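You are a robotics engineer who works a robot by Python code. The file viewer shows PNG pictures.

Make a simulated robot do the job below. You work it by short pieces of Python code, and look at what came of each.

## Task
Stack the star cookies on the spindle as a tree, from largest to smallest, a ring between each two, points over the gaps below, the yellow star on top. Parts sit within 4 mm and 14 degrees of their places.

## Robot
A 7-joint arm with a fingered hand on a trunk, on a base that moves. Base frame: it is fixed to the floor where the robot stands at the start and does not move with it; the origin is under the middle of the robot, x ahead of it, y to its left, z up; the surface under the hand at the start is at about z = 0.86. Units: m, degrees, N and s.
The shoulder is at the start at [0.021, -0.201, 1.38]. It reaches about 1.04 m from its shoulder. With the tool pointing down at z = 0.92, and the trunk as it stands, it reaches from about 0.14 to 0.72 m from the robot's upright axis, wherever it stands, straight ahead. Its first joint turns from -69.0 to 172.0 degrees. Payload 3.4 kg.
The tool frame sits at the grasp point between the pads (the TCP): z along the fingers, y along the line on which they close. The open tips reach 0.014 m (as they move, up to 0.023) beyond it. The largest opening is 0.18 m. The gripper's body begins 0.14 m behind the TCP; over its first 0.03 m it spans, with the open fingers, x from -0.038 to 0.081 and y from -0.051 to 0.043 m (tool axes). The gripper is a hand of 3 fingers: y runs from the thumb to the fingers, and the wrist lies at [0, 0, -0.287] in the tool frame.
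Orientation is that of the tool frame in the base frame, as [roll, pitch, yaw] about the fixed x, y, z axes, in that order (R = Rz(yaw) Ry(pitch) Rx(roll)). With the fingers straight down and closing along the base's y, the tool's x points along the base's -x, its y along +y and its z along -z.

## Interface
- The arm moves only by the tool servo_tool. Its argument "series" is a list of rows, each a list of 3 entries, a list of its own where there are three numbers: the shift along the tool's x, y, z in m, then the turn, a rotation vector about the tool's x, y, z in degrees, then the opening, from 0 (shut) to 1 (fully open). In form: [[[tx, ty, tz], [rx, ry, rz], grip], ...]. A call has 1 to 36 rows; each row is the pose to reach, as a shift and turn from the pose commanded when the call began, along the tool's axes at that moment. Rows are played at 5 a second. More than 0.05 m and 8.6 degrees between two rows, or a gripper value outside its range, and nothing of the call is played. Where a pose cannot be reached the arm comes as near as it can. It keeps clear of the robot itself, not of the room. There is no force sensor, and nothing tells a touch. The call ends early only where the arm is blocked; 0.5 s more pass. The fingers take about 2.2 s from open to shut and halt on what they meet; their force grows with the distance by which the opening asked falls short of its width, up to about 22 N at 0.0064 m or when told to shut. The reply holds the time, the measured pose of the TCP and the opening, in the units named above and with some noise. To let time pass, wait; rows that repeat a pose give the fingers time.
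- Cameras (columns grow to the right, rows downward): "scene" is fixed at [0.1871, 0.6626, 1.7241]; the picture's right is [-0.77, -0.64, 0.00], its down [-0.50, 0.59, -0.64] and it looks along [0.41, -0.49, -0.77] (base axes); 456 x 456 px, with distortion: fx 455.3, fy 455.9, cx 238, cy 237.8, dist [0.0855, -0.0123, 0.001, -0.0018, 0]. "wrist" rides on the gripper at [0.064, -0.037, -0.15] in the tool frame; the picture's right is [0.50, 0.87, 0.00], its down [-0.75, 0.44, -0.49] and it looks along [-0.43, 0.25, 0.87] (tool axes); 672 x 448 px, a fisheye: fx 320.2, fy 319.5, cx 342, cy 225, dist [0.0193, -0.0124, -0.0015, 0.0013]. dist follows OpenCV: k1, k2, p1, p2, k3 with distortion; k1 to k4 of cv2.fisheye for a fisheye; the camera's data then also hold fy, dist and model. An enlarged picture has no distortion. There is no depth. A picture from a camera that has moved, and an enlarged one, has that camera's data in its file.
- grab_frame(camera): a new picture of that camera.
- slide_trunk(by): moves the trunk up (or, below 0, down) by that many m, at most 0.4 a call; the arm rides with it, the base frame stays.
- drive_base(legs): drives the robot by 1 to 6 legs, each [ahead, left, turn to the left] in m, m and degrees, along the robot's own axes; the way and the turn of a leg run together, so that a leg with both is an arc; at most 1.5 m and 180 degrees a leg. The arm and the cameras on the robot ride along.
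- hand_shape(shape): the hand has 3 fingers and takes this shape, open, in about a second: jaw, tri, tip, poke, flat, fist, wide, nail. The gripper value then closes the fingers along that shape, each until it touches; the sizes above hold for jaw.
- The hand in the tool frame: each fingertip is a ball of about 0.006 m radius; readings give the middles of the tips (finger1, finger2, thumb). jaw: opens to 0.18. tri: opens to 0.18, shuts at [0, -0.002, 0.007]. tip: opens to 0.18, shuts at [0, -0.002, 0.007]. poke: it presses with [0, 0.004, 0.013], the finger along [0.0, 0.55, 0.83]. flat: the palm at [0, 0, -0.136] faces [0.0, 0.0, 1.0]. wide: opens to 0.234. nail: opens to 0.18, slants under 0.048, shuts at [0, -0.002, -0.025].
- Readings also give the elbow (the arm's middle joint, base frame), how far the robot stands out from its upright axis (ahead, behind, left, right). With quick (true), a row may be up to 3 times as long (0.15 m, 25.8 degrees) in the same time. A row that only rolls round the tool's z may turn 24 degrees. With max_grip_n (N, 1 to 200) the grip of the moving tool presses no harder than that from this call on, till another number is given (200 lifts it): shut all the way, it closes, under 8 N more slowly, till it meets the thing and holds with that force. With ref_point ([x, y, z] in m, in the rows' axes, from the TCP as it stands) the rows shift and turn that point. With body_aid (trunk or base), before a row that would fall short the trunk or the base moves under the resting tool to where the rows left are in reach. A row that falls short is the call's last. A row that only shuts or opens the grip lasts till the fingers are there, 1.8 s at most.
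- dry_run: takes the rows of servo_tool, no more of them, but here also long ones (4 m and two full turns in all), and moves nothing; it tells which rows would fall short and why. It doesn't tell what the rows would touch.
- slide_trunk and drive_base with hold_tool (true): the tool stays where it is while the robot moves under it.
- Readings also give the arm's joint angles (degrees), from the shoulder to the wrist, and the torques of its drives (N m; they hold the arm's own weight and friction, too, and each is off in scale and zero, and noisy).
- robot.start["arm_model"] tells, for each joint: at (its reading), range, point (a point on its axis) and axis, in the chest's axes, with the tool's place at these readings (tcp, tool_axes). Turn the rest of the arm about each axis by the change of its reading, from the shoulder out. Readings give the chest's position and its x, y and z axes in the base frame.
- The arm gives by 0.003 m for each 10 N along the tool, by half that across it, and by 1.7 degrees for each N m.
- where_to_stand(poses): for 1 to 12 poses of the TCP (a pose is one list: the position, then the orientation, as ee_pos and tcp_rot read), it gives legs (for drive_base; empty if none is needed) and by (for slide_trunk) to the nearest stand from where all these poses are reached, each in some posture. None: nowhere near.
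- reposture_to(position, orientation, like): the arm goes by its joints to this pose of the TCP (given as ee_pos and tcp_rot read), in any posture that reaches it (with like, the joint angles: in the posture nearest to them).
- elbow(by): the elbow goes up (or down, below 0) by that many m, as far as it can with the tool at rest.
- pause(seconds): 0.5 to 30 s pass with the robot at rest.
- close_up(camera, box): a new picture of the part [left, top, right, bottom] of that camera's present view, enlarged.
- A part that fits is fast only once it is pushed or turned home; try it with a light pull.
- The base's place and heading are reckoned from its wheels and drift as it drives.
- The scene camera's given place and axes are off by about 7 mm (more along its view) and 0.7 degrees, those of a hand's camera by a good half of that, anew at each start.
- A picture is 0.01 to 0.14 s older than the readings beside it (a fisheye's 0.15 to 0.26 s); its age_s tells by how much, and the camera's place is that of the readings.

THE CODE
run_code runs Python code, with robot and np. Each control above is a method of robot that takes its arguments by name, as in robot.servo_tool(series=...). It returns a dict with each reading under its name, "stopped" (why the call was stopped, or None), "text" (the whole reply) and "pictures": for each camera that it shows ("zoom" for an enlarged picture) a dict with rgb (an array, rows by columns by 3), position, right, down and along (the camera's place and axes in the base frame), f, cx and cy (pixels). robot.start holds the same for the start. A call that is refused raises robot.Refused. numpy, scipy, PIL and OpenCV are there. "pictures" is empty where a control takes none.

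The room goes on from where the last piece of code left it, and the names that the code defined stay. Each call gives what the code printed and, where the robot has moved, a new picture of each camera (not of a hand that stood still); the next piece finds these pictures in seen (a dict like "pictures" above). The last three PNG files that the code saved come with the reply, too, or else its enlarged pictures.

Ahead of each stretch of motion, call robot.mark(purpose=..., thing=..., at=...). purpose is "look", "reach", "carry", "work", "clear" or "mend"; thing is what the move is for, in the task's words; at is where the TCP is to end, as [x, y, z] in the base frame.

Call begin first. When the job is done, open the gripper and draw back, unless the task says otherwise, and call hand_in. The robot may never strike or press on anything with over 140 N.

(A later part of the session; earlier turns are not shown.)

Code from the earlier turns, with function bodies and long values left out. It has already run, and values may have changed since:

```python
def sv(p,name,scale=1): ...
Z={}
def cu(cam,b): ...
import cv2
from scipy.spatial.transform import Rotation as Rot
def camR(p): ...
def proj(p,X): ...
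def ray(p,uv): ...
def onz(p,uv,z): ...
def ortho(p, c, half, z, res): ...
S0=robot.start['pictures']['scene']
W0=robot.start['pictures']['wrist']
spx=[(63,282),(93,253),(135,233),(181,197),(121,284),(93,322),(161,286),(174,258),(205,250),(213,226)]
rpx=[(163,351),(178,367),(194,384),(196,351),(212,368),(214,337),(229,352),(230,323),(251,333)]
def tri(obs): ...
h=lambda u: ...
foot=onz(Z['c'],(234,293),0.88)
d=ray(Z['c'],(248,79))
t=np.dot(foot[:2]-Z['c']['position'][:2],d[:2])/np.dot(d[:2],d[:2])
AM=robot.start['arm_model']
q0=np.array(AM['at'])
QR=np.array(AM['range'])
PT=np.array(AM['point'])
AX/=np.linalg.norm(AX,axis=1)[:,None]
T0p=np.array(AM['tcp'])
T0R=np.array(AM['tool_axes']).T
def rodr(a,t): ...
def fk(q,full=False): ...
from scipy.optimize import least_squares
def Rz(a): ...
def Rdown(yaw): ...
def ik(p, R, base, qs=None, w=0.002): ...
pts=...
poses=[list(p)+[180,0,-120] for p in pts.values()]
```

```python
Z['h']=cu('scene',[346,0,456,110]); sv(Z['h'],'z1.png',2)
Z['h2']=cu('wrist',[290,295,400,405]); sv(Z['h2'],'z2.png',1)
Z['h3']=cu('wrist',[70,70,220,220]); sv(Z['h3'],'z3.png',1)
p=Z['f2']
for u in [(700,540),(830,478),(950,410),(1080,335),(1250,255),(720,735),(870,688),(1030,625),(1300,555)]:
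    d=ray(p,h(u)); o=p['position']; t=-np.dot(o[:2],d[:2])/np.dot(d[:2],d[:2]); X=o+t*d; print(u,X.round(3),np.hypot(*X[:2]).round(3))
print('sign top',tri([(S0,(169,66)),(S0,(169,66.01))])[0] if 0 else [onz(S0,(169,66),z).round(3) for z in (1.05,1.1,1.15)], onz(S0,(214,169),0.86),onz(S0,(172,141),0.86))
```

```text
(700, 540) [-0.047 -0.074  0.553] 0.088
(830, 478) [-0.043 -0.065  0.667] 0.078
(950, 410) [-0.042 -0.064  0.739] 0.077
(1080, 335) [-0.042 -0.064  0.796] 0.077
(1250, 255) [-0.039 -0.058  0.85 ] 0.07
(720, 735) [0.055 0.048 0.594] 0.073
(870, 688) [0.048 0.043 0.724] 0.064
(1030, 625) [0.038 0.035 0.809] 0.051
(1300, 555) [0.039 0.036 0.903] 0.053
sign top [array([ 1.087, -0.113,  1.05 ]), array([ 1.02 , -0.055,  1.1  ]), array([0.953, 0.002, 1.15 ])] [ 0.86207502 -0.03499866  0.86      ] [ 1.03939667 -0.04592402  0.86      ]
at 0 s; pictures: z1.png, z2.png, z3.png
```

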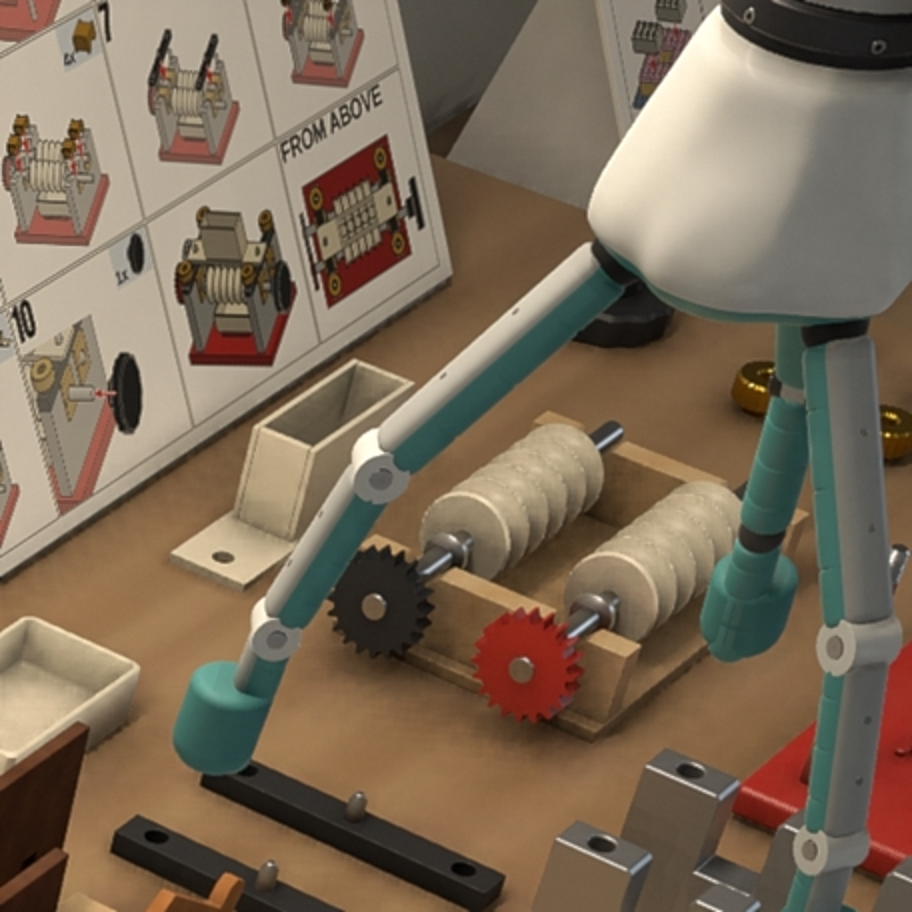

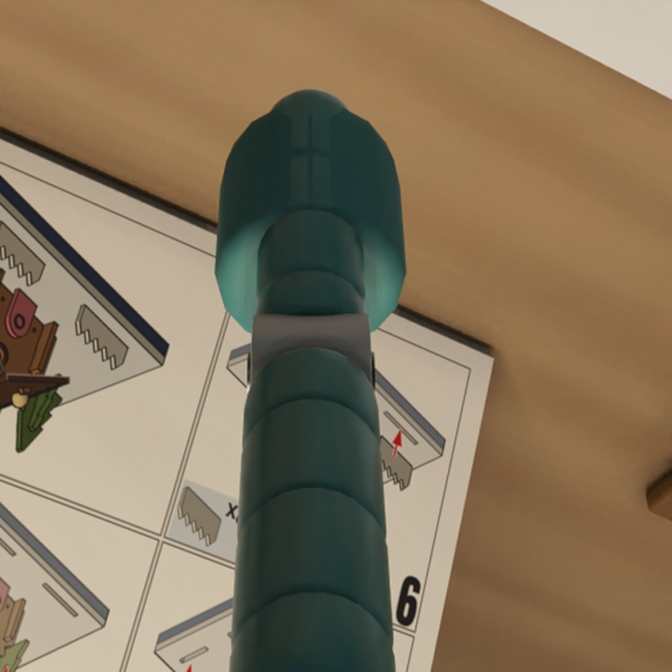

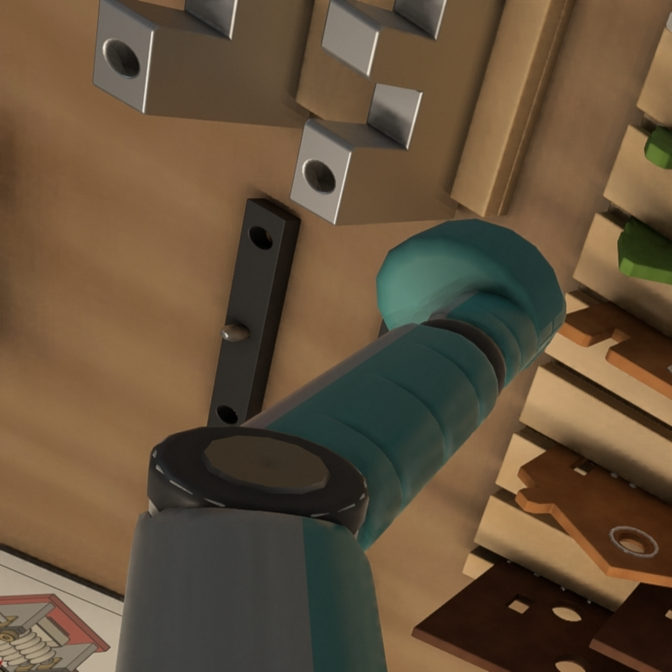

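```python
th=np.radians(75); D=np.array([0.255-0.002,-0.17])
c,s=np.cos(-th/2),np.sin(-th/2); tw=np.array([[c,-s],[s,c]])@D*(th/2)/np.sin(th/2); print(tw)
robot.mark(purpose='reach',thing='largest star cookie',at=[0.69,0.205,1.115])
r=robot.drive_base(legs=[[float(tw[0]),float(tw[1]),75]])
print(r['text'])
```

```text
[ 0.10453389 -0.31059114]
clock: 3.6
ee_pos: [0.6901, 0.2017, 1.115]
tcp_rot: [179.9, -0.1, -105.0]
finger_gap: 0.1798
shape: jaw
fingertips: [[0.0827, 0.0486, 0.0076], [-0.0833, 0.0477, 0.0067], [0.0002, -0.0967, 0.007]]
joint angles: [87.9, 69.0, -82.9, 124.5, 92.0, -94.9, -34.5]
joint torques: [15.17, 0.12, 8.01, 0.54, -0.63, 0.07, 0.41]
elbow: [0.8356, -0.1331, 1.3753]
trunk travel left (down, up): [-0.486, 0.057]
robot x, y, heading: [0.2588, -0.1713, 75.1]
stands out: [0.565, 0.287, 0.269, 0.633]
chest position: [0.2677, -0.1694, 1.3788]
chest axes: [[0.2579, 0.9662, -0.0046], [-0.9661, 0.2579, 0.0074], [0.0083, 0.0025, 1.0]]
cut short: leg 1
at 4 s; pictures: scene, wrist
```

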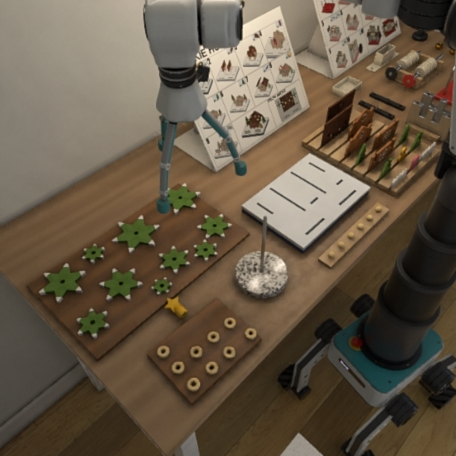

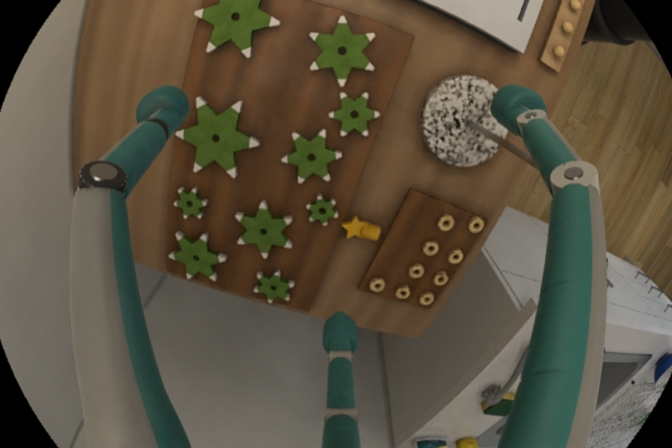

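```python
print({k:v for k,v in r.items() if k not in('text','pictures')})
R1=r
g=robot.grab_frame(camera='wrist'); print(g['text']); W1=g['pictures']['wrist']
print({k:v for k,v in W1.items() if k!='rgb'})
Z['wa']=cu('wrist',[160,0,400,160]); sv(Z['wa'],'z1.png',1.5)
Z['wb']=cu('wrist',[160,150,400,310]); sv(Z['wb'],'z2.png',1.5)
Z['base']=cu('scene',[256,256,456,456]); sv(Z['base'],'z3.png',1.5)
print({k:v for k,v in Z['wa'].items() if k!='rgb'})
```

```text
{'stopped': None, 'clock': 3.6, 'ee_pos': [0.6901, 0.2017, 1.115], 'tcp_rot': [179.9, -0.1, -105.0], 'finger_gap': 0.1798, 'shape': 'jaw', 'fingertips': [[0.0827, 0.0486, 0.0076], [-0.0833, 0.0477, 0.0067], [0.0002, -0.0967, 0.007]], 'joint angles': [87.9, 69.0, -82.9, 124.5, 92.0, -94.9, -34.5], 'joint torques': [15.17, 0.12, 8.01, 0.54, -0.63, 0.07, 0.41], 'elbow': [0.8356, -0.1331, 1.3753], 'trunk travel left (down, up)': [-0.486, 0.057], 'robot x, y, heading': [0.2588, -0.1713, 75.1], 'stands out': [0.565, 0.287, 0.269, 0.633], 'chest position': [0.2677, -0.1694, 1.3788], 'chest axes': [[0.2579, 0.9662, -0.0046], [-0.9661, 0.2579, 0.0074], [0.0083, 0.0025, 1.0]], 'cut short': 'leg 1'}
taken
{'position': array([0.7095, 0.1291, 1.2649]), 'right': array([-0.9659, -0.259 ,  0.0031]), 'down': array([-0.2242,  0.8418,  0.4911]), 'along': array([-0.1297,  0.4736, -0.8712]), 'f': 320.2, 'cx': 342.0, 'cy': 225.0, 'fy': 319.5, 'dist': array([ 0.0193, -0.0124, -0.0015,  0.0013]), 'model': 'fisheye', 'age_s': 0.202}
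{'position': array([0.7095, 0.1291, 1.2649]), 'right': array([-0.9659, -0.259 ,  0.0031]), 'down': array([-0.2242,  0.8418,  0.4911]), 'along': array([-0.1297,  0.4736, -0.8712]), 'f': 666.4, 'cx': 525.7, 'cy': 730.9, 'age_s': 0.202}
at 4 s; pictures: z1.png, z2.png, z3.png
```

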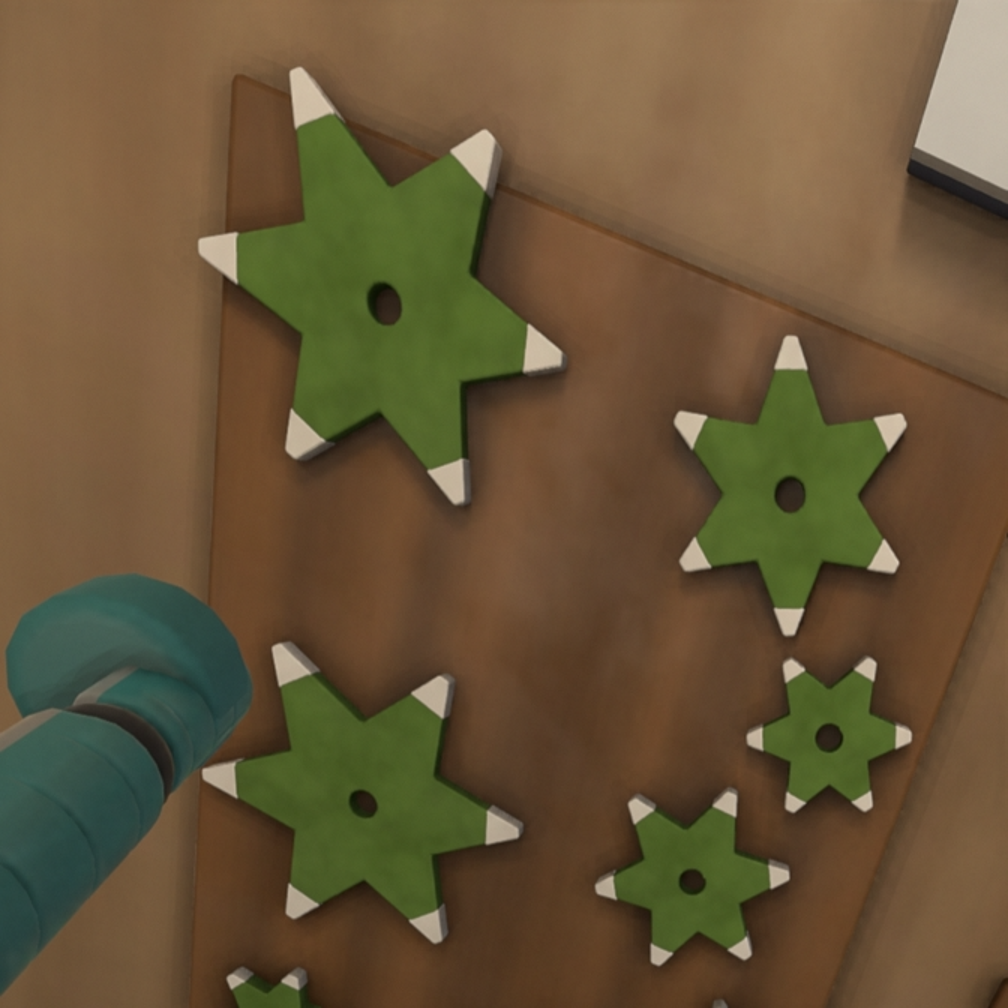

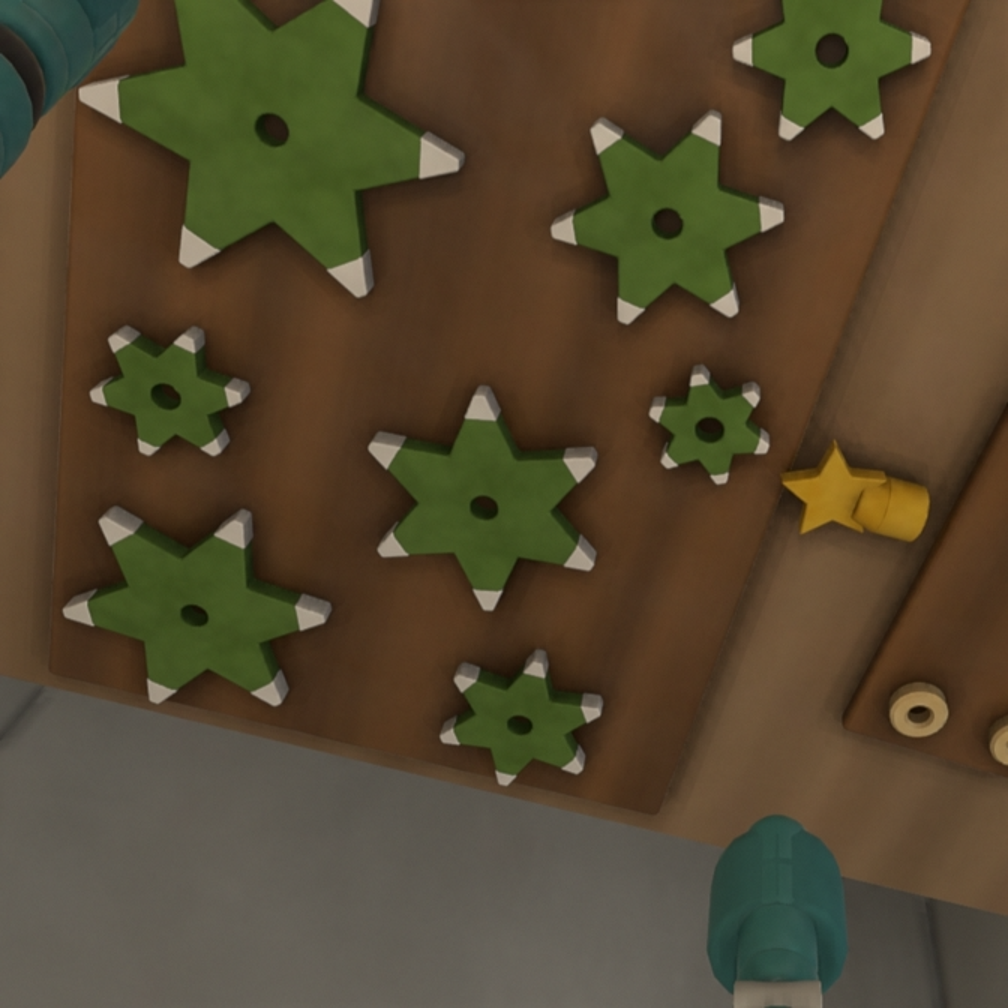

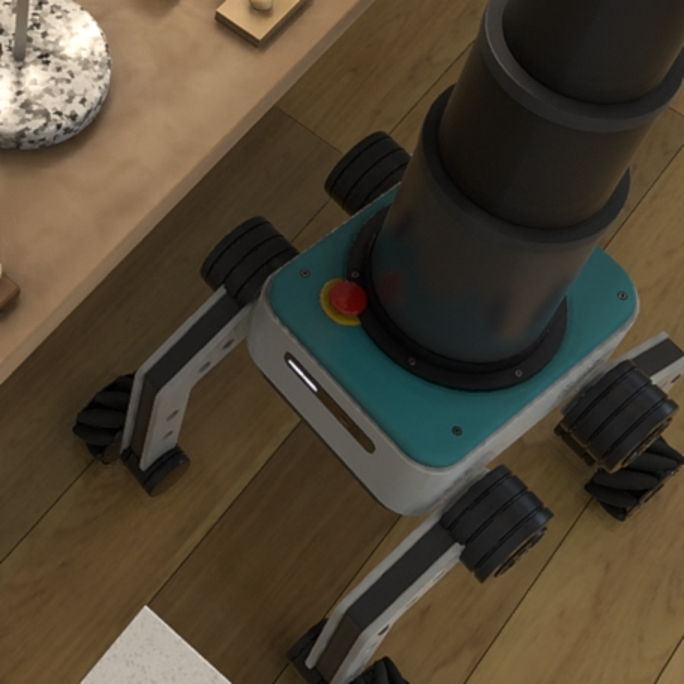

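```python
from scipy import ndimage as ndi
def zoom_on(cam,full,X,half):
    X=np.array(X,float); C=np.array([X+[a*half,b*half,0] for a,b in [(1,0),(-1,0),(0,1),(0,-1),(.7,.7),(.7,-.7),(-.7,.7),(-.7,-.7)]])
    uv=proj(full,C); H,W=full['rgb'].shape[:2]
    lo=uv.min(0); hi=uv.max(0); c=(lo+hi)/2; s=max((hi-lo).max(),76 if cam=='scene' else 100)/2
    c=np.clip(c,s,[W-s,H-s])
    return cu(cam,[int(round(c[0]-s)),int(round(c[1]-s)),int(round(c[0]+s)),int(round(c[1]+s))])
def samp(img,p,X):
    uv=proj(p,X); return ndi.map_coordinates(img,[uv[...,1],uv[...,0]],order=1,mode='nearest')
def edge_search(img,p,P,N,w,sign=-1,step=0.0001):
    s=np.arange(-w,w+1e-9,step); X=P[:,None,:]+s[None,:,None]*N[:,None,:]
    v=samp(img,p,X); gr=sign*ndi.gaussian_filter1d(v,2.0,axis=1,order=1,mode='nearest')
    i=np.clip(gr.argmax(1),1,len(s)-2); k=np.arange(len(P)); a,b,c=gr[k,i-1],gr[k,i],gr[k,i+1]
    off=np.clip(0.5*(a-c)/(a-2*b+c-1e-9),-1,1)
    return P+(s[i]+off*step)[:,None]*N,b
def star_edges(x,ts):
    cx,cy,yaw,Rt,Rv=x; P=[];N=[]
    for k in range(6):
        for sg in (1,-1):
            a=yaw+k*np.pi/3; T=Rt*np.array([np.cos(a),np.sin(a)]); V=Rv*np.array([np.cos(a+sg*np.pi/6),np.sin(a+sg*np.pi/6)])
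            e=T-V; n=np.array([-e[1],e[0]])*sg; n/=np.linalg.norm(n)
            for t in ts: P.append(V+t*e+[cx,cy]); N.append(n)
    return np.array(P),np.array(N)
def z3(P,z): return np.c_[P,np.full(len(P),z)]
def fit_star(p,x,z,ws=(0.003,0.002,0.001,0.0007),fix=False,ts=np.linspace(0.1,0.45,8)):
    rgb=p['rgb'].astype(float); img=ndi.gaussian_filter(rgb[...,1]-0.3*rgb[...,0]-0.3*rgb[...,2],0.8)
    x=np.array(x,float); x0=x.copy()
    for w in ws:
        P,N=star_edges(x,ts); E,st=edge_search(img,p,z3(P,z),z3(N,0),w); E=E[:,:2]
        wt=np.clip(st/np.percentile(st,60),0,1)
        def f(y):
            P,N=star_edges(y,ts); rr=((E-P)*N).sum(1)*wt*1000
            return np.r_[rr,(y[3:]-x0[3:])*(1e5 if fix else 0)]
        s=least_squares(f,x,loss='cauchy',f_scale=0.2,x_scale=[1e-3,1e-3,1e-2,1e-3,1e-3]); x=s.x
    return x,float(np.median(np.abs(s.fun)))
def init_star(p,c,z,half=0.07):
    res=0.0004; o=ortho(p,c,half,z,res).astype(float); n=o.shape[0]
    m=(o[...,1]>o[...,0]*1.12)&(o[...,1]>o[...,2]*1.35); m=ndi.binary_fill_holes(ndi.binary_opening(m,iterations=1))
    L,k=ndi.label(m); d,ix=ndi.distance_transform_edt(L==0,return_indices=True); l=L[ix[0][n//2,n//2],ix[1][n//2,n//2]]
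    I,J=np.nonzero(L==l); X=c[0]-(I-(n-1)/2)*res; Y=c[1]-(J-(n-1)/2)*res
    cx,cy=X.mean(),Y.mean(); zc=(X-cx)+1j*(Y-cy); yaw=np.angle((zc**6).sum())/6; A=len(I)*res**2
    Rv=np.sqrt(A/3/1.85); return [cx,cy,yaw,Rv*1.85,Rv]
def fit_circle(p,c,r,z,sign,ws=(0.0015,0.001,0.0005),img=None,fixr=False,angs=None):
    if img is None: img=ndi.gaussian_filter(p['rgb'][...,1].astype(float),0.8)
    a=np.linspace(0,2*np.pi,72,endpoint=False) if angs is None else angs; N=np.c_[np.cos(a),np.sin(a)]; x=np.array([c[0],c[1],r]); 
    for w in ws:
        E,st=edge_search(img,p,z3(x[:2]+x[2]*N,z),z3(N,0),w,sign); wt=np.clip(st/np.percentile(st,60),0,1)
        s=least_squares(lambda y:np.r_[(np.linalg.norm(E[:,:2]-y[:2],axis=1)-y[2])*1000*wt,(y[2]-r)*(1e5 if fixr else 0)],x,loss='cauchy',f_scale=0.15,x_scale=1e-3); x=s.x
    return x,float(np.median(np.abs(s.fun)))
def draw_star(p,x,z,half=0.065,res=0.0004):
    o=ortho(p,x[:2],half,z,res).copy(); n=o.shape[0]; P,_=star_edges(x,np.linspace(0,1,12))
    for q in P: cv2.circle(o,(int(round((x[1]-q[1])/res+(n-1)/2)),int(round((x[0]-q[0])/res+(n-1)/2))),0,(255,0,0),-1)
    return o
S1=robot.grab_frame(camera='scene')['pictures']['scene']
wpx=[(196,258),(190,204),(217,137),(236,16),(263,231),(274,287),(322,210),(311,157),(354,114),(342,50)]
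ZS=0.88; ims=[];ims2=[]; SZ=[];WZ=[];FS=[];FW=[]
for i,(u,v) in enumerate(zip(spx,wpx)):
    c=onz(S0,u,ZS); p=zoom_on('scene',S1,c,0.062); x,e=fit_star(p,init_star(p,c,ZS),ZS); hc,e2=fit_circle(p,x[:2],0.005,ZS,1)
    SZ.append(p);FS.append(x); ims.append(draw_star(p,x,ZS))
    print(i,'S',(x*[1e3,1e3,180/np.pi,1e3,1e3]).round(2),round(e,2),(hc*1e3).round(2))
    c=onz(W1,v,ZS); p=zoom_on('wrist',W1,c,0.062); x,e=fit_star(p,init_star(p,c,ZS),ZS); hc,e2=fit_circle(p,x[:2],0.005,ZS,1)
    WZ.append(p);FW.append(x); ims2.append(draw_star(p,x,ZS))
    print(i,'W',(x*[1e3,1e3,180/np.pi,1e3,1e3]).round(2),round(e,2),(hc*1e3).round(2))
sv(np.vstack([np.hstack(ims[:5]),np.hstack(ims[5:]),np.hstack(ims2[:5]),np.hstack(ims2[5:])]),'z1.png')
```

```text
0 S [853.34 470.96  13.44  53.34  25.84] 0.06 [853.47 470.93   5.23]
0 W [859.64 455.84  13.08  53.92  26.03] 0.07 [859.63 455.87   5.21]
1 S [866.17 377.01  14.6   29.56  14.58] 0.05 [866.25 377.04   5.1 ]
1 W [871.89 361.17  14.43  29.85  14.7 ] 0.03 [871.91 361.2    5.15]
2 S [836.44 273.49   4.39  61.25  29.52] 0.07 [836.56 273.42   5.24]
2 W [840.94 256.9    4.02  61.74  29.75] 0.03 [840.95 256.89   5.2 ]
3 S [839.85 119.28   0.95  57.01  27.59] 0.07 [839.97 119.21   5.2 ]
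3 W [8.4335e+02 1.0191e+02 4.6000e-01 5.7330e+01 2.7700e+01] 0.04 [843.38 101.9    5.19]
4 S [751.86 393.04 -19.52  49.19  23.84] 0.06 [751.94 392.99   5.23]
4 W [756.95 377.76 -19.88  49.62  24.07] 0.03 [756.94 377.77   5.18]
5 S [722.13 492.85  27.2   37.48  18.25] 0.04 [722.27 492.8    5.24]
5 W [727.75 478.61  26.94  37.79  18.4 ] 0.06 [727.71 478.6    5.18]
6 S [678.76 339.74  -4.99  24.73  12.57] 0.08 [678.83 339.7    5.23]
6 W [683.19 324.66  -5.28  25.34  12.7 ] 0.02 [683.16 324.68   5.18]
7 S [710.12 269.98  19.34  40.97  20.05] 0.05 [710.18 269.95   5.23]
7 W [714.12 254.36  18.96  41.5   20.23] 0.02 [714.12 254.4    5.17]
8 S [673.49 203.8   16.2   33.3   16.37] 0.04 [673.58 203.78   5.09]
8 W [676.97 188.36  15.82  33.57  16.5 ] 0.02 [676.95 188.38   5.11]
9 S [707.65 134.05 -15.    44.96  21.95] 0.07 [707.71 134.01   5.2 ]
9 W [710.86 118.08 -15.49  45.37  22.03] 0.02 [710.83 117.99   5.15]
at 4 s; pictures: z1.png
```

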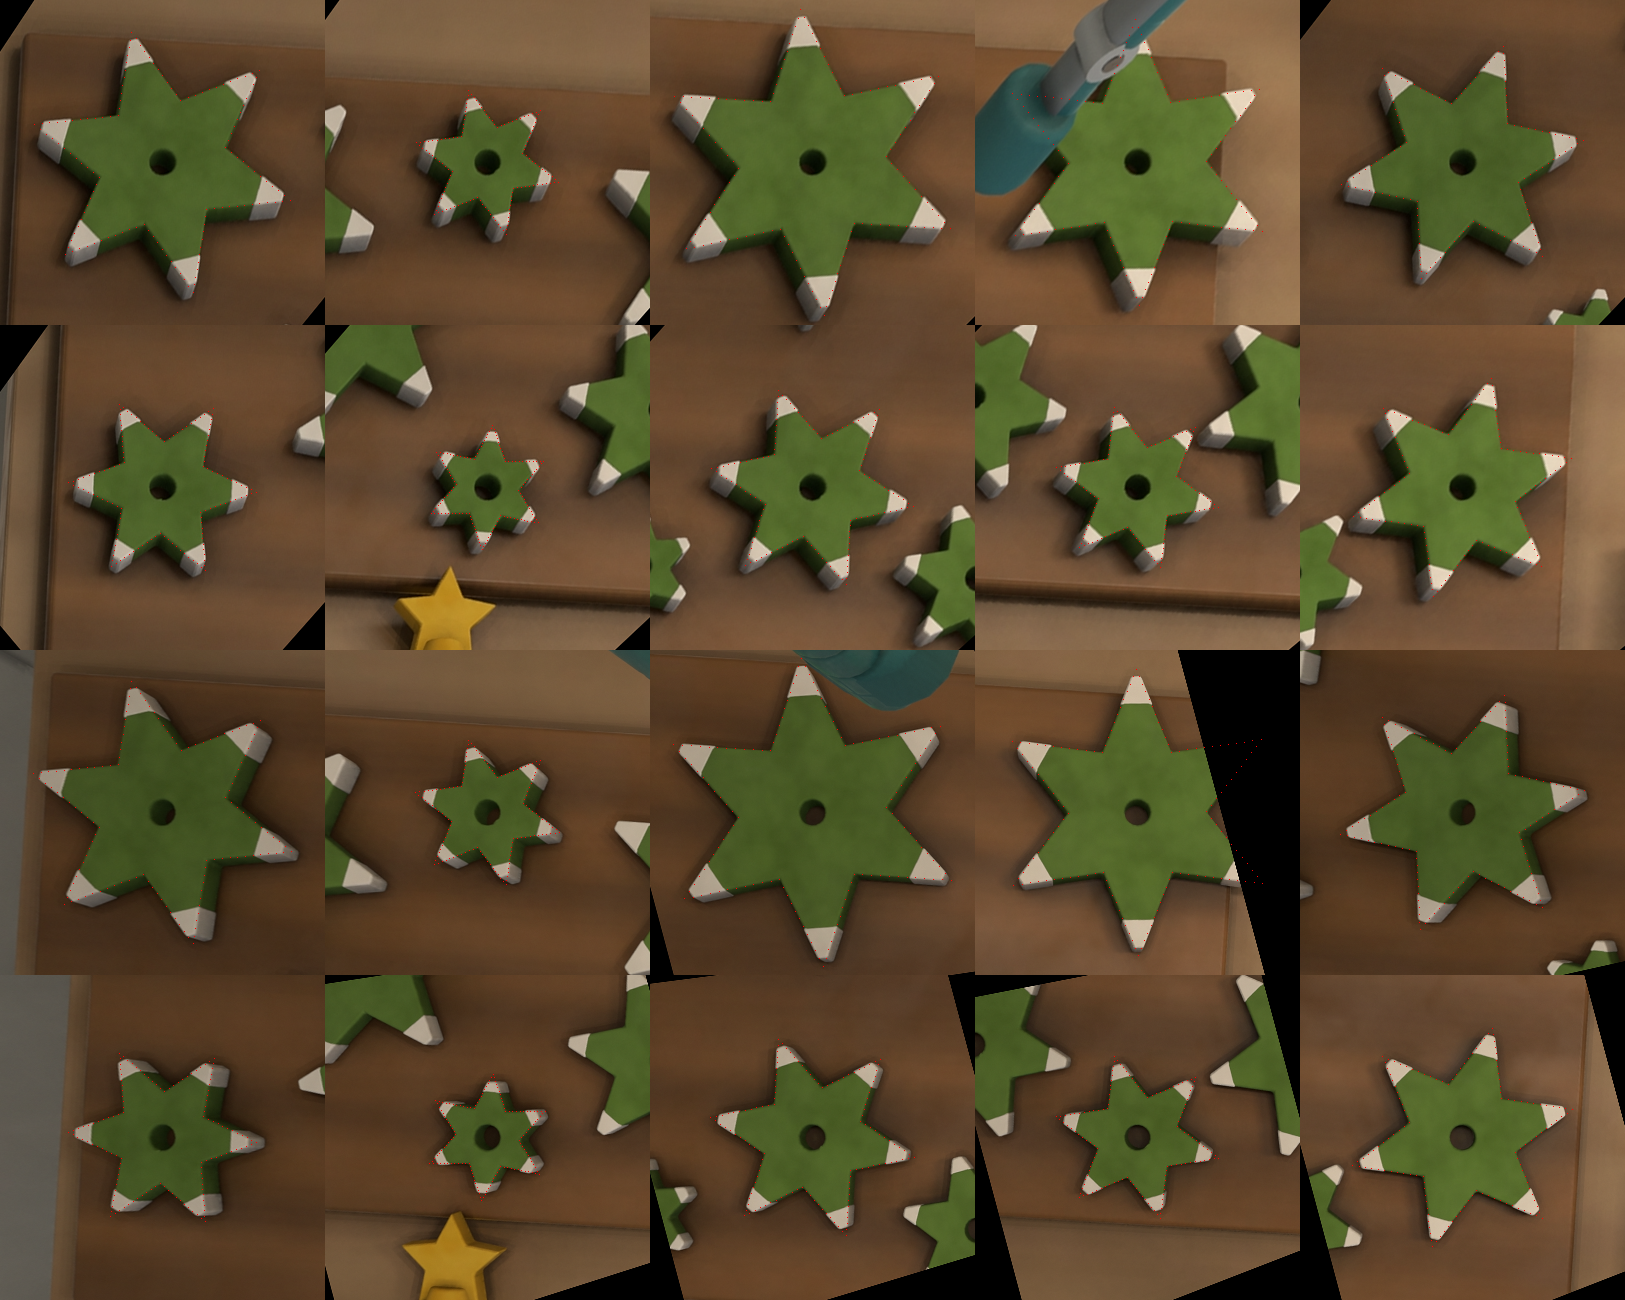

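```python
order=[2,3,0,4,9,7,5,8,1,6]
rw=[(377,285),(403,292),(427,299),(417,271),(441,279),(431,248),(456,256),(446,222),(476,224)]
RS=[];RW=[];ims=[];ims2=[]
def init_ring(p,c,z):
    res=0.0002; o=ortho(p,c,0.02,z,res).astype(float); n=o.shape[0]; gch=ndi.gaussian_filter(o[...,1],1)
    m=gch>0.5*(np.percentile(gch,90)+np.percentile(gch,40)); m=ndi.binary_fill_holes(m); L,k=ndi.label(m); l=np.argmax(np.bincount(L.ravel())[1:])+1
    I,J=np.nonzero(L==l); return np.array([c[0]-(I.mean()-(n-1)/2)*res,c[1]-(J.mean()-(n-1)/2)*res])
def draw_circ(p,c,rs,z,half=0.02,res=0.000125):
    o=ortho(p,c,half,z,res).copy(); n=o.shape[0]
    for r_ in rs:
        for a in np.linspace(0,2*np.pi,48,endpoint=False): cv2.circle(o,(int(round(r_*np.cos(a)/res+(n-1)/2)),int(round(r_*np.sin(a)/res+(n-1)/2))),0,(255,0,0),-1)
    return o
RSZ=[];RWZ=[]
for u,v in zip(rpx,rw):
    c=onz(S0,u,ZS); p=zoom_on('scene',S1,c,0.02); c=init_ring(p,c,ZS); RSZ.append((p,c)); ims.append(draw_circ(p,c,[0.012],ZS))
    c=onz(W1,v,ZS); p=zoom_on('wrist',W1,c,0.02); c=init_ring(p,c,ZS); RWZ.append((p,c)); ims2.append(draw_circ(p,c,[0.012],ZS))
sv(np.vstack([np.hstack(ims[:5]),np.hstack(ims[4:]),np.hstack(ims2[:5]),np.hstack(ims2[4:])]),'z1.png')
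Z['wsp']=cu('wrist',[410,50,610,230]); sv(Z['wsp'],'z2.png',1.5)
Z['sh']=cu('scene',[130,95,260,225]); sv(Z['sh'],'z3.png',2)
```

```text
at 4 s; pictures: z1.png, z2.png, z3.png
```

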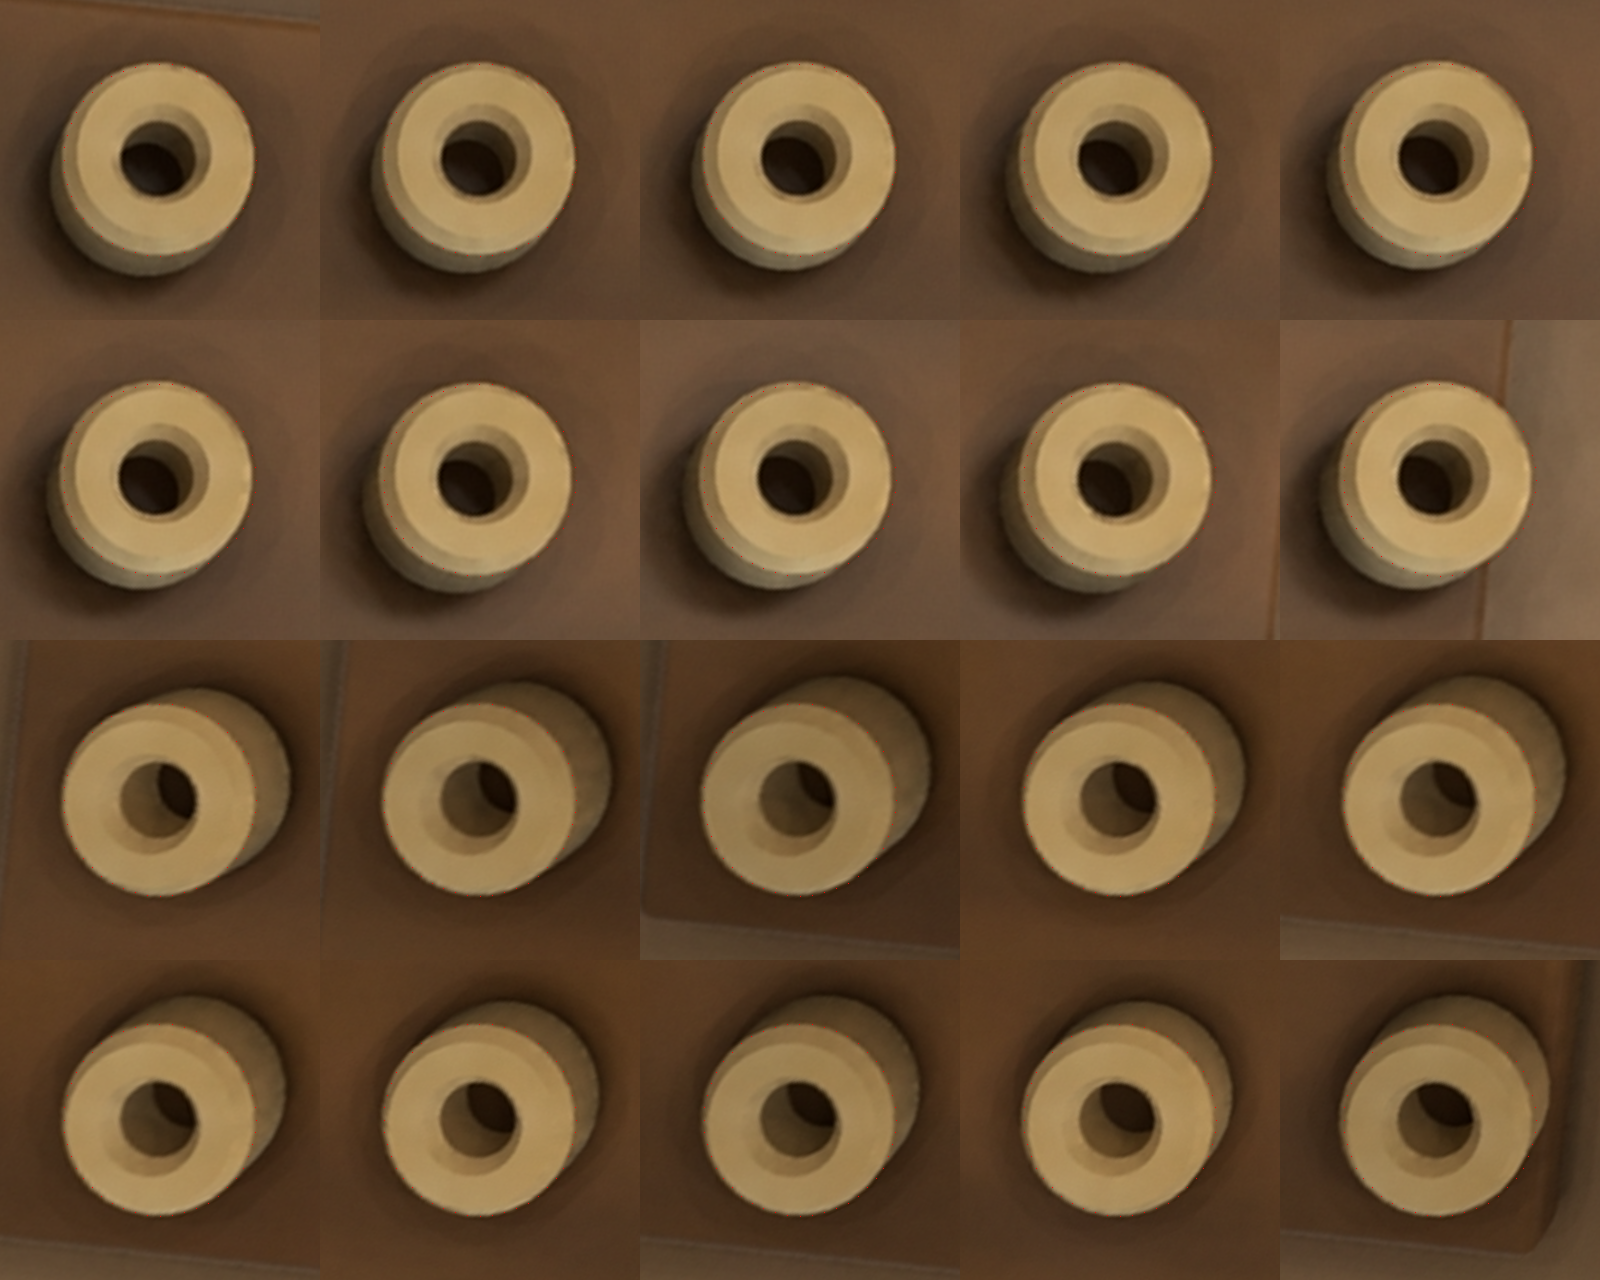

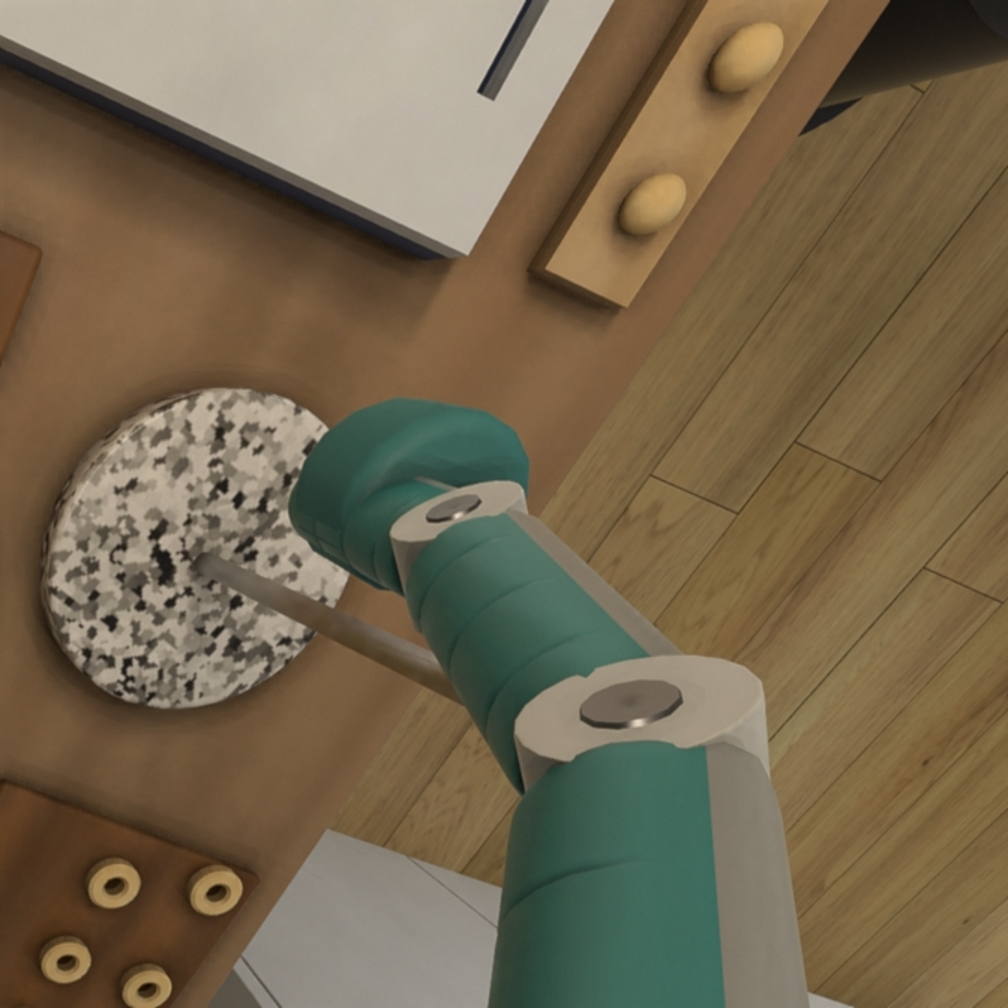

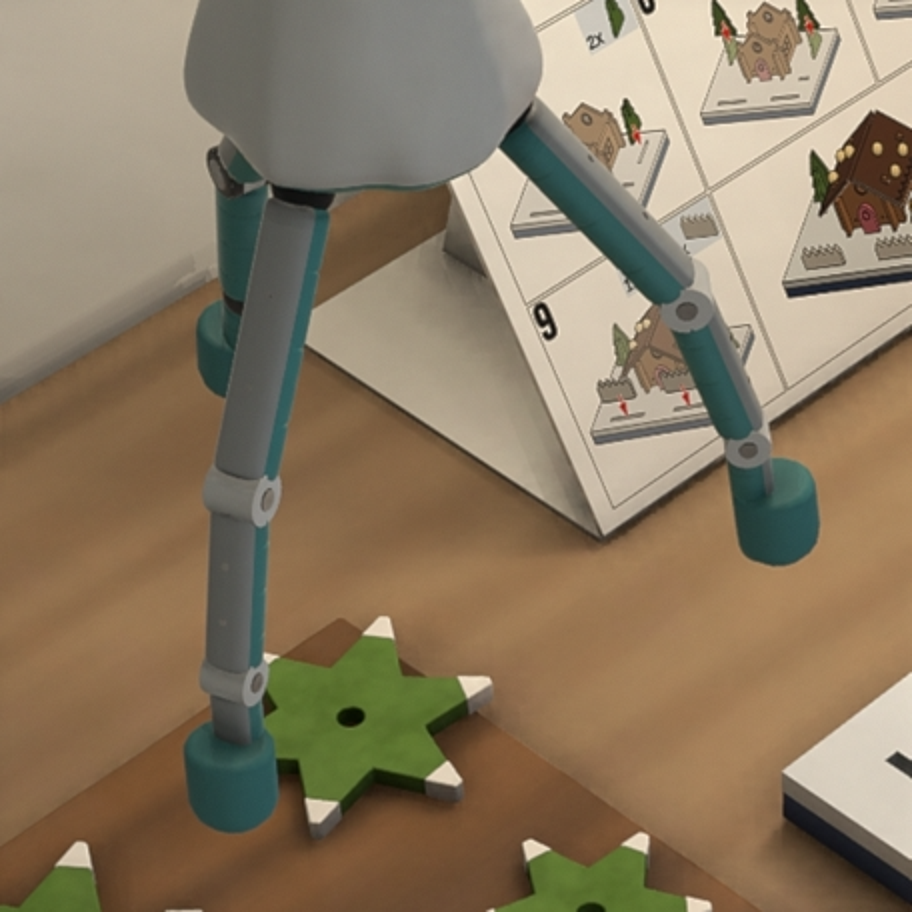

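```python
def toolpose(r): return np.array(r['ee_pos'],float),Rot.from_euler('xyz',r['tcp_rot'],degrees=True).as_matrix()
# nominal mount
def mount_of(r,p):
    t,R=toolpose(r); return R.T@(p['position']-t),R.T@camR(p)
print(mount_of(robot.start,W0)); print(mount_of(R1,R1['pictures']['wrist']) if 'wrist' in R1['pictures'] else mount_of(R1,W1))
def camdir(p,X): 
    d=(np.asarray(X)-p['position'])@camR(p); return d/np.linalg.norm(d)
OBS=[]  # (view,key,dir in cam)
VIEWS={'S':S1,'W1':W1}
for i in range(10):
    OBS.append(('S',('s',i),camdir(SZ[i],[*FS[i][:2],ZS]))); OBS.append(('W1',('s',i),camdir(WZ[i],[*FW[i][:2],ZS])))
for i in range(9):
    for nm,(p,c) in (('S',RSZ[i]),('W1',RWZ[i])):
        x,e=fit_circle(p,c,0.0118,ZS,-1,ws=(0.0008,0.0005,0.0004)); print(i,nm,(x*1e3).round(2),round(e,2)); OBS.append((nm,('r',i),camdir(p,[*x[:2],ZS])))
print('foot W',onz(Z['wsp'],(np.array([206,566])+.5)/1.5-.5,0.88),'foot S',onz(Z['sp'],h((438,760)),0.88))
def rel_rows(P0,R0,poses):
    return [[[float(v) for v in R0.T@(p-P0)],[float(v) for v in Rot.from_matrix(R0.T@R).as_rotvec(degrees=True)],float(g)] for p,R,g in poses]
P0,R0=toolpose(R1)
for nm,ps in dict(sp=[(0.536,0.155,1.11),(0.536,0.155,1.09),(0.536,0.155,1.0),(0.536,0.155,0.94)],s7=[(0.728,0.479,0.95),(0.728,0.479,0.89)],s9=[(0.872,0.361,0.95),(0.872,0.361,0.89)],ring=[(0.47,0.44,0.95),(0.47,0.44,0.89)]).items():
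    d=robot.dry_run(series=rel_rows(P0,R0,[(np.array(p),Rdown(-105),0.5) for p in ps])); print(nm,d['text'])
```

```text
(array([ 0.06592529, -0.0378375 , -0.15043706]), array([[ 0.49819836, -0.75388323, -0.42813916],
       [ 0.86709634,  0.43486002,  0.24308135],
       [ 0.00285242, -0.49237632,  0.8703364 ]]))
(array([ 0.06536665, -0.03726774, -0.14985141]), array([[ 5.00172753e-01, -7.54230850e-01, -4.25413526e-01],
       [ 8.65956191e-01,  4.35293210e-01,  2.46337665e-01],
       [-7.15660884e-04, -4.91658150e-01,  8.70890106e-01]]))
0 S [563.6  445.57  12.01] 0.02
0 W1 [569.42 430.68  11.99] 0.02
1 S [517.84 450.2   12.01] 0.02
1 W1 [523.65 435.6   12.01] 0.01
2 S [471.96 454.78  12.01] 0.01
2 W1 [478.16 440.33  11.98] 0.02
3 S [513.14 404.4   12.  ] 0.01
3 W1 [518.95 389.55  11.96] 0.02
4 S [467.46 408.95  11.99] 0.01
4 W1 [473.38 394.43  11.96] 0.02
5 S [508.42 358.64  12.  ] 0.01
5 W1 [513.96 343.82  11.96] 0.02
6 S [462.72 363.2   11.99] 0.02
6 W1 [468.57 348.61  11.95] 0.02
7 S [503.72 312.9   11.99] 0.01
7 W1 [509.24 297.98  11.93] 0.02
8 S [455.63 303.65  11.99] 0.01
8 W1 [461.15 289.15  11.95] 0.02
foot W [0.53475583 0.15553523 0.88      ] foot S [0.53377437 0.16775    0.88      ]
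sp every row is in reach
fingertips at the last pose, as now bent (base frame): [[0.467, 0.086, 0.935], [0.51, 0.247, 0.935], [0.628, 0.129, 0.935]]
s7 would fall short: row 2 (row 2: the arm is stretched; short by 0.011 m and 0.0 degrees; the last pose is in reach with the trunk moved by -0.05 m; with body_aid the robot looks for a place from which the rows are in reach)
fingertips at the last pose, as now bent (base frame): [[0.659, 0.41, 0.885], [0.702, 0.571, 0.886], [0.82, 0.453, 0.886]]
s9 every row is in reach
fingertips at the last pose, as now bent (base frame): [[0.803, 0.292, 0.886], [0.846, 0.453, 0.886], [0.964, 0.335, 0.886]]
ring every row is in reach
fingertips at the last pose, as now bent (base frame): [[0.401, 0.371, 0.885], [0.444, 0.531, 0.885], [0.562, 0.414, 0.885]]
at 4 s; pictures: scene, wrist
```

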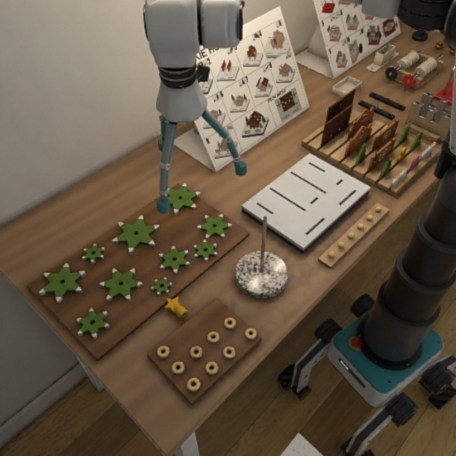

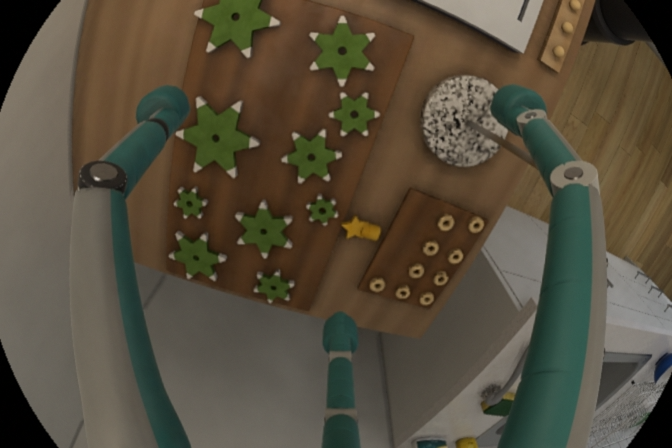

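```python
class St: pass
st=St(); st.P=np.array([0.6895,0.201,1.1168]); st.R=Rdown(-105); st.g=1.0; st.last=R1
def plan(vias,acc=0.35,blend=0.04):
    # vias: (p,R,g,vmax[,blend]); smooth timed rows, 5 a second
    K=[np.r_[st.P,0,0,0,st.g]]; V=[];B=[]
    for v in vias:
        K.append(np.r_[v[0],Rot.from_matrix(v[1]@st.R.T).as_rotvec(),v[2]]); V.append(v[3]); B.append(v[4] if len(v)>4 else blend)
    K=np.array(K)
    def ln(d): return max(np.linalg.norm(d[:3]),np.linalg.norm(d[3:6])*0.335,abs(d[6])*0.4,1e-9)
    L=[ln(K[i+1]-K[i]) for i in range(len(V))]; pts=[K[0]]; vm=[V[0]]; cur=K[0]
    def line(a,b,v):
        n=max(1,int(ln(b-a)/0.001))
        for t in np.linspace(0,1,n+1)[1:]: pts.append(a+(b-a)*t); vm.append(v)
    for i in range(len(V)):
        if i<len(V)-1 and B[i]>0:
            a=K[i+1]+(K[i]-K[i+1])*min(B[i]/L[i],0.5 if i>0 else 0.8); b=K[i+1]+(K[i+2]-K[i+1])*min(B[i]/L[i+1],0.5 if i<len(V)-2 else 0.8)
            line(cur,a,V[i])
            for t in np.linspace(0,1,61)[1:]: pts.append((1-t)**2*a+2*t*(1-t)*K[i+1]+t*t*b); vm.append(V[i]*(1-t)+V[i+1]*t)
            cur=b
        else: line(cur,K[i+1],V[i]); cur=K[i+1]
    pts=np.array(pts); v=np.array(vm,float); ds=np.array([ln(d) for d in np.diff(pts,axis=0)]); v[0]=v[-1]=0.012
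    for i in range(1,len(v)): v[i]=min(v[i],np.sqrt(v[i-1]**2+2*acc*ds[i-1]))
    for i in range(len(v)-2,-1,-1): v[i]=min(v[i],np.sqrt(v[i+1]**2+2*acc*ds[i]))
    t=np.r_[0,np.cumsum(2*ds/(v[1:]+v[:-1]))]; n=max(1,int(np.ceil(t[-1]/0.2)))
    ts=np.linspace(0,t[-1],n+1)[1:]; Q=np.stack([np.interp(ts,t,pts[:,j]) for j in range(7)],1)
    return [(q[:3],Rot.from_rotvec(q[3:6]).as_matrix()@st.R,float(np.clip(q[6],0,1))) for q in Q]
def play(poses,**kw):
    r=robot.servo_tool(series=rel_rows(st.P,st.R,poses),**kw)
    st.P,st.R,st.g=np.array(poses[-1][0]),poses[-1][1],poses[-1][2]; st.last=r
    p,R=toolpose(r)
    print(len(poses),'rows t',r['clock'],'stopped',r['stopped'],'pos',p,'err mm',((p-st.P)*1e3).round(1),'rot',r['tcp_rot'],'gap',r['finger_gap'])
    print('  tips',r['fingertips'],'q',r['joint angles'],'elbow',r['elbow'])
    ex={k:v for k,v in r.items() if k not in robot.start and k not in('text','pictures')}
    if ex: print('  EXTRA',ex)
    return r
def dry(poses): 
    return robot.dry_run(series=rel_rows(st.P,st.R,poses))['text'].split('fingertips')[0].strip()
x=FW[2]; tgt=np.array([x[0],x[1],0.94]); Rg=Rdown(-116)
ps=plan([(tgt+[-0.01,-0.004,0.04],Rg,0.46,0.22),(tgt,Rg,0.46,0.15)])
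print(dry(ps))
robot.mark(purpose='reach',thing='largest star cookie',at=tgt.tolist())
r=play(ps)
print(r['text'])
```

```text
every row is in reach
9 rows t 6.9 stopped None pos [0.8402 0.2575 0.9404] err mm [-0.7  0.6  0.4] rot [179.9, -0.4, -115.8] gap 0.083
  tips [[0.0407, 0.0237, 0.0075], [-0.0401, 0.0242, 0.0076], [0.0006, -0.0485, 0.0075]] q [73.9, 63.0, -89.9, 91.2, 82.1, -76.1, -49.9] elbow [0.8239, -0.0974, 1.3224]
  EXTRA {"joints allow a turn about the tool's z of": [220.0, -120.0]}
clock: 6.9
ee_pos: [0.8402, 0.2575, 0.9404]
tcp_rot: [179.9, -0.4, -115.8]
finger_gap: 0.083
shape: jaw
fingertips: [[0.0407, 0.0237, 0.0075], [-0.0401, 0.0242, 0.0076], [0.0006, -0.0485, 0.0075]]
joint angles: [73.9, 63.0, -89.9, 91.2, 82.1, -76.1, -49.9]
joint torques: [19.03, 3.97, 8.75, 1.39, -0.58, -0.12, 0.35]
elbow: [0.8239, -0.0974, 1.3224]
joints allow a turn about the tool's z of: [220.0, -120.0]
trunk travel left (down, up): [-0.486, 0.057]
robot x, y, heading: [0.2586, -0.1715, 75.0]
stands out: [0.647, 0.286, 0.27, 0.607]
chest position: [0.2649, -0.1681, 1.379]
chest axes: [[0.2589, 0.9659, -0.0045], [-0.9659, 0.2589, 0.0057], [0.0067, 0.0029, 1.0]]
at 7 s; pictures: scene, wrist
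```

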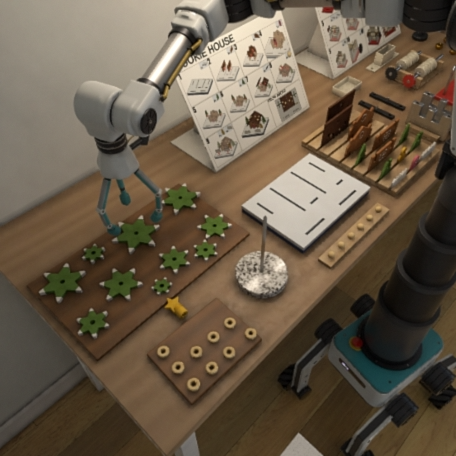

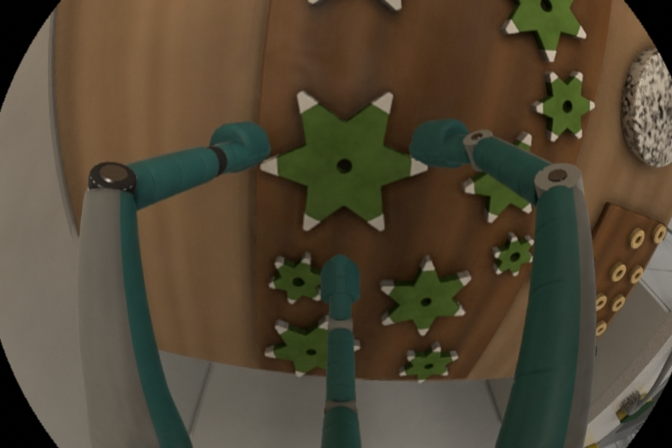

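```python
W2=seen['wrist']; VIEWS['W2']=W2; R2=st.last; print(mount_of(R2,W2))
STARX={i:FW[i].copy() for i in range(10)}
ims=[]
for i in [2,4,5,6,7,8,9,0,1]:
    x0=STARX[i]; p=zoom_on('wrist',W2,[*x0[:2],ZS],x0[3]*0.9); x,e=fit_star(p,x0,ZS,ws=(0.005,0.003,0.002,0.001,0.0007),fix=False)
    print(i,((x-x0)*[1e3,1e3,180/np.pi,1e3,1e3]).round(2),round(e,2)); ims.append(draw_star(p,x,ZS))
    if e<0.12: OBS.append(('W2',('s',i),camdir(p,[*x[:2],ZS])))
sv(np.vstack([np.hstack(ims[:5]),np.hstack(ims[4:])]),'z1.png')
Z['t2']=cu('wrist',[290,225,390,325]); sv(Z['t2'],'z2.png',1)
Z['s2h']=cu('scene',[92,175,168,251]); sv(Z['s2h'],'z3.png',2)
t,R=toolpose(R2)
for f in R2['fingertips']: print(proj(Z['t2'],t+R@f),proj(Z['s2h'],t+R@f)*2+.5)
```

```text
(array([ 0.06502885, -0.03810734, -0.15041642]), array([[ 0.49893473, -0.75301958, -0.42912229],
       [ 0.86664001,  0.4343035 ,  0.24553232],
       [ 0.00149577, -0.49441184,  0.86925522]]))
2 [-1.71 -2.07 -0.2   0.66  0.32] 0.02
4 [-2.18 -0.55 -0.23  0.75  0.21] 0.06
5 [-2.24  0.69 -0.1   0.34  0.2 ] 0.08
6 [-2.63 -0.96 -0.11  0.35  0.02] 0.06
7 [-2.76 -1.52 -0.17  0.39  0.13] 0.01
8 [-3.03 -2.07 -0.14  0.07  0.02] 0.03
9 [-2.93 -2.69 -0.15  0.15  0.12] 0.03
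0 [-1.19  0.4  -0.26  0.99  0.42] 0.03
1 [-1.24 -0.9  -0.3   0.13  0.19] 0.04
[ 876.91993118 -417.08860018] [763.74758411 481.27896281]
[367.79008066 292.94242847] [360.05814763 612.69480446]
[-170.72769097 -433.17101856] [463.35661992 300.96920023]
at 7 s; pictures: z1.png, z2.png, z3.png
```

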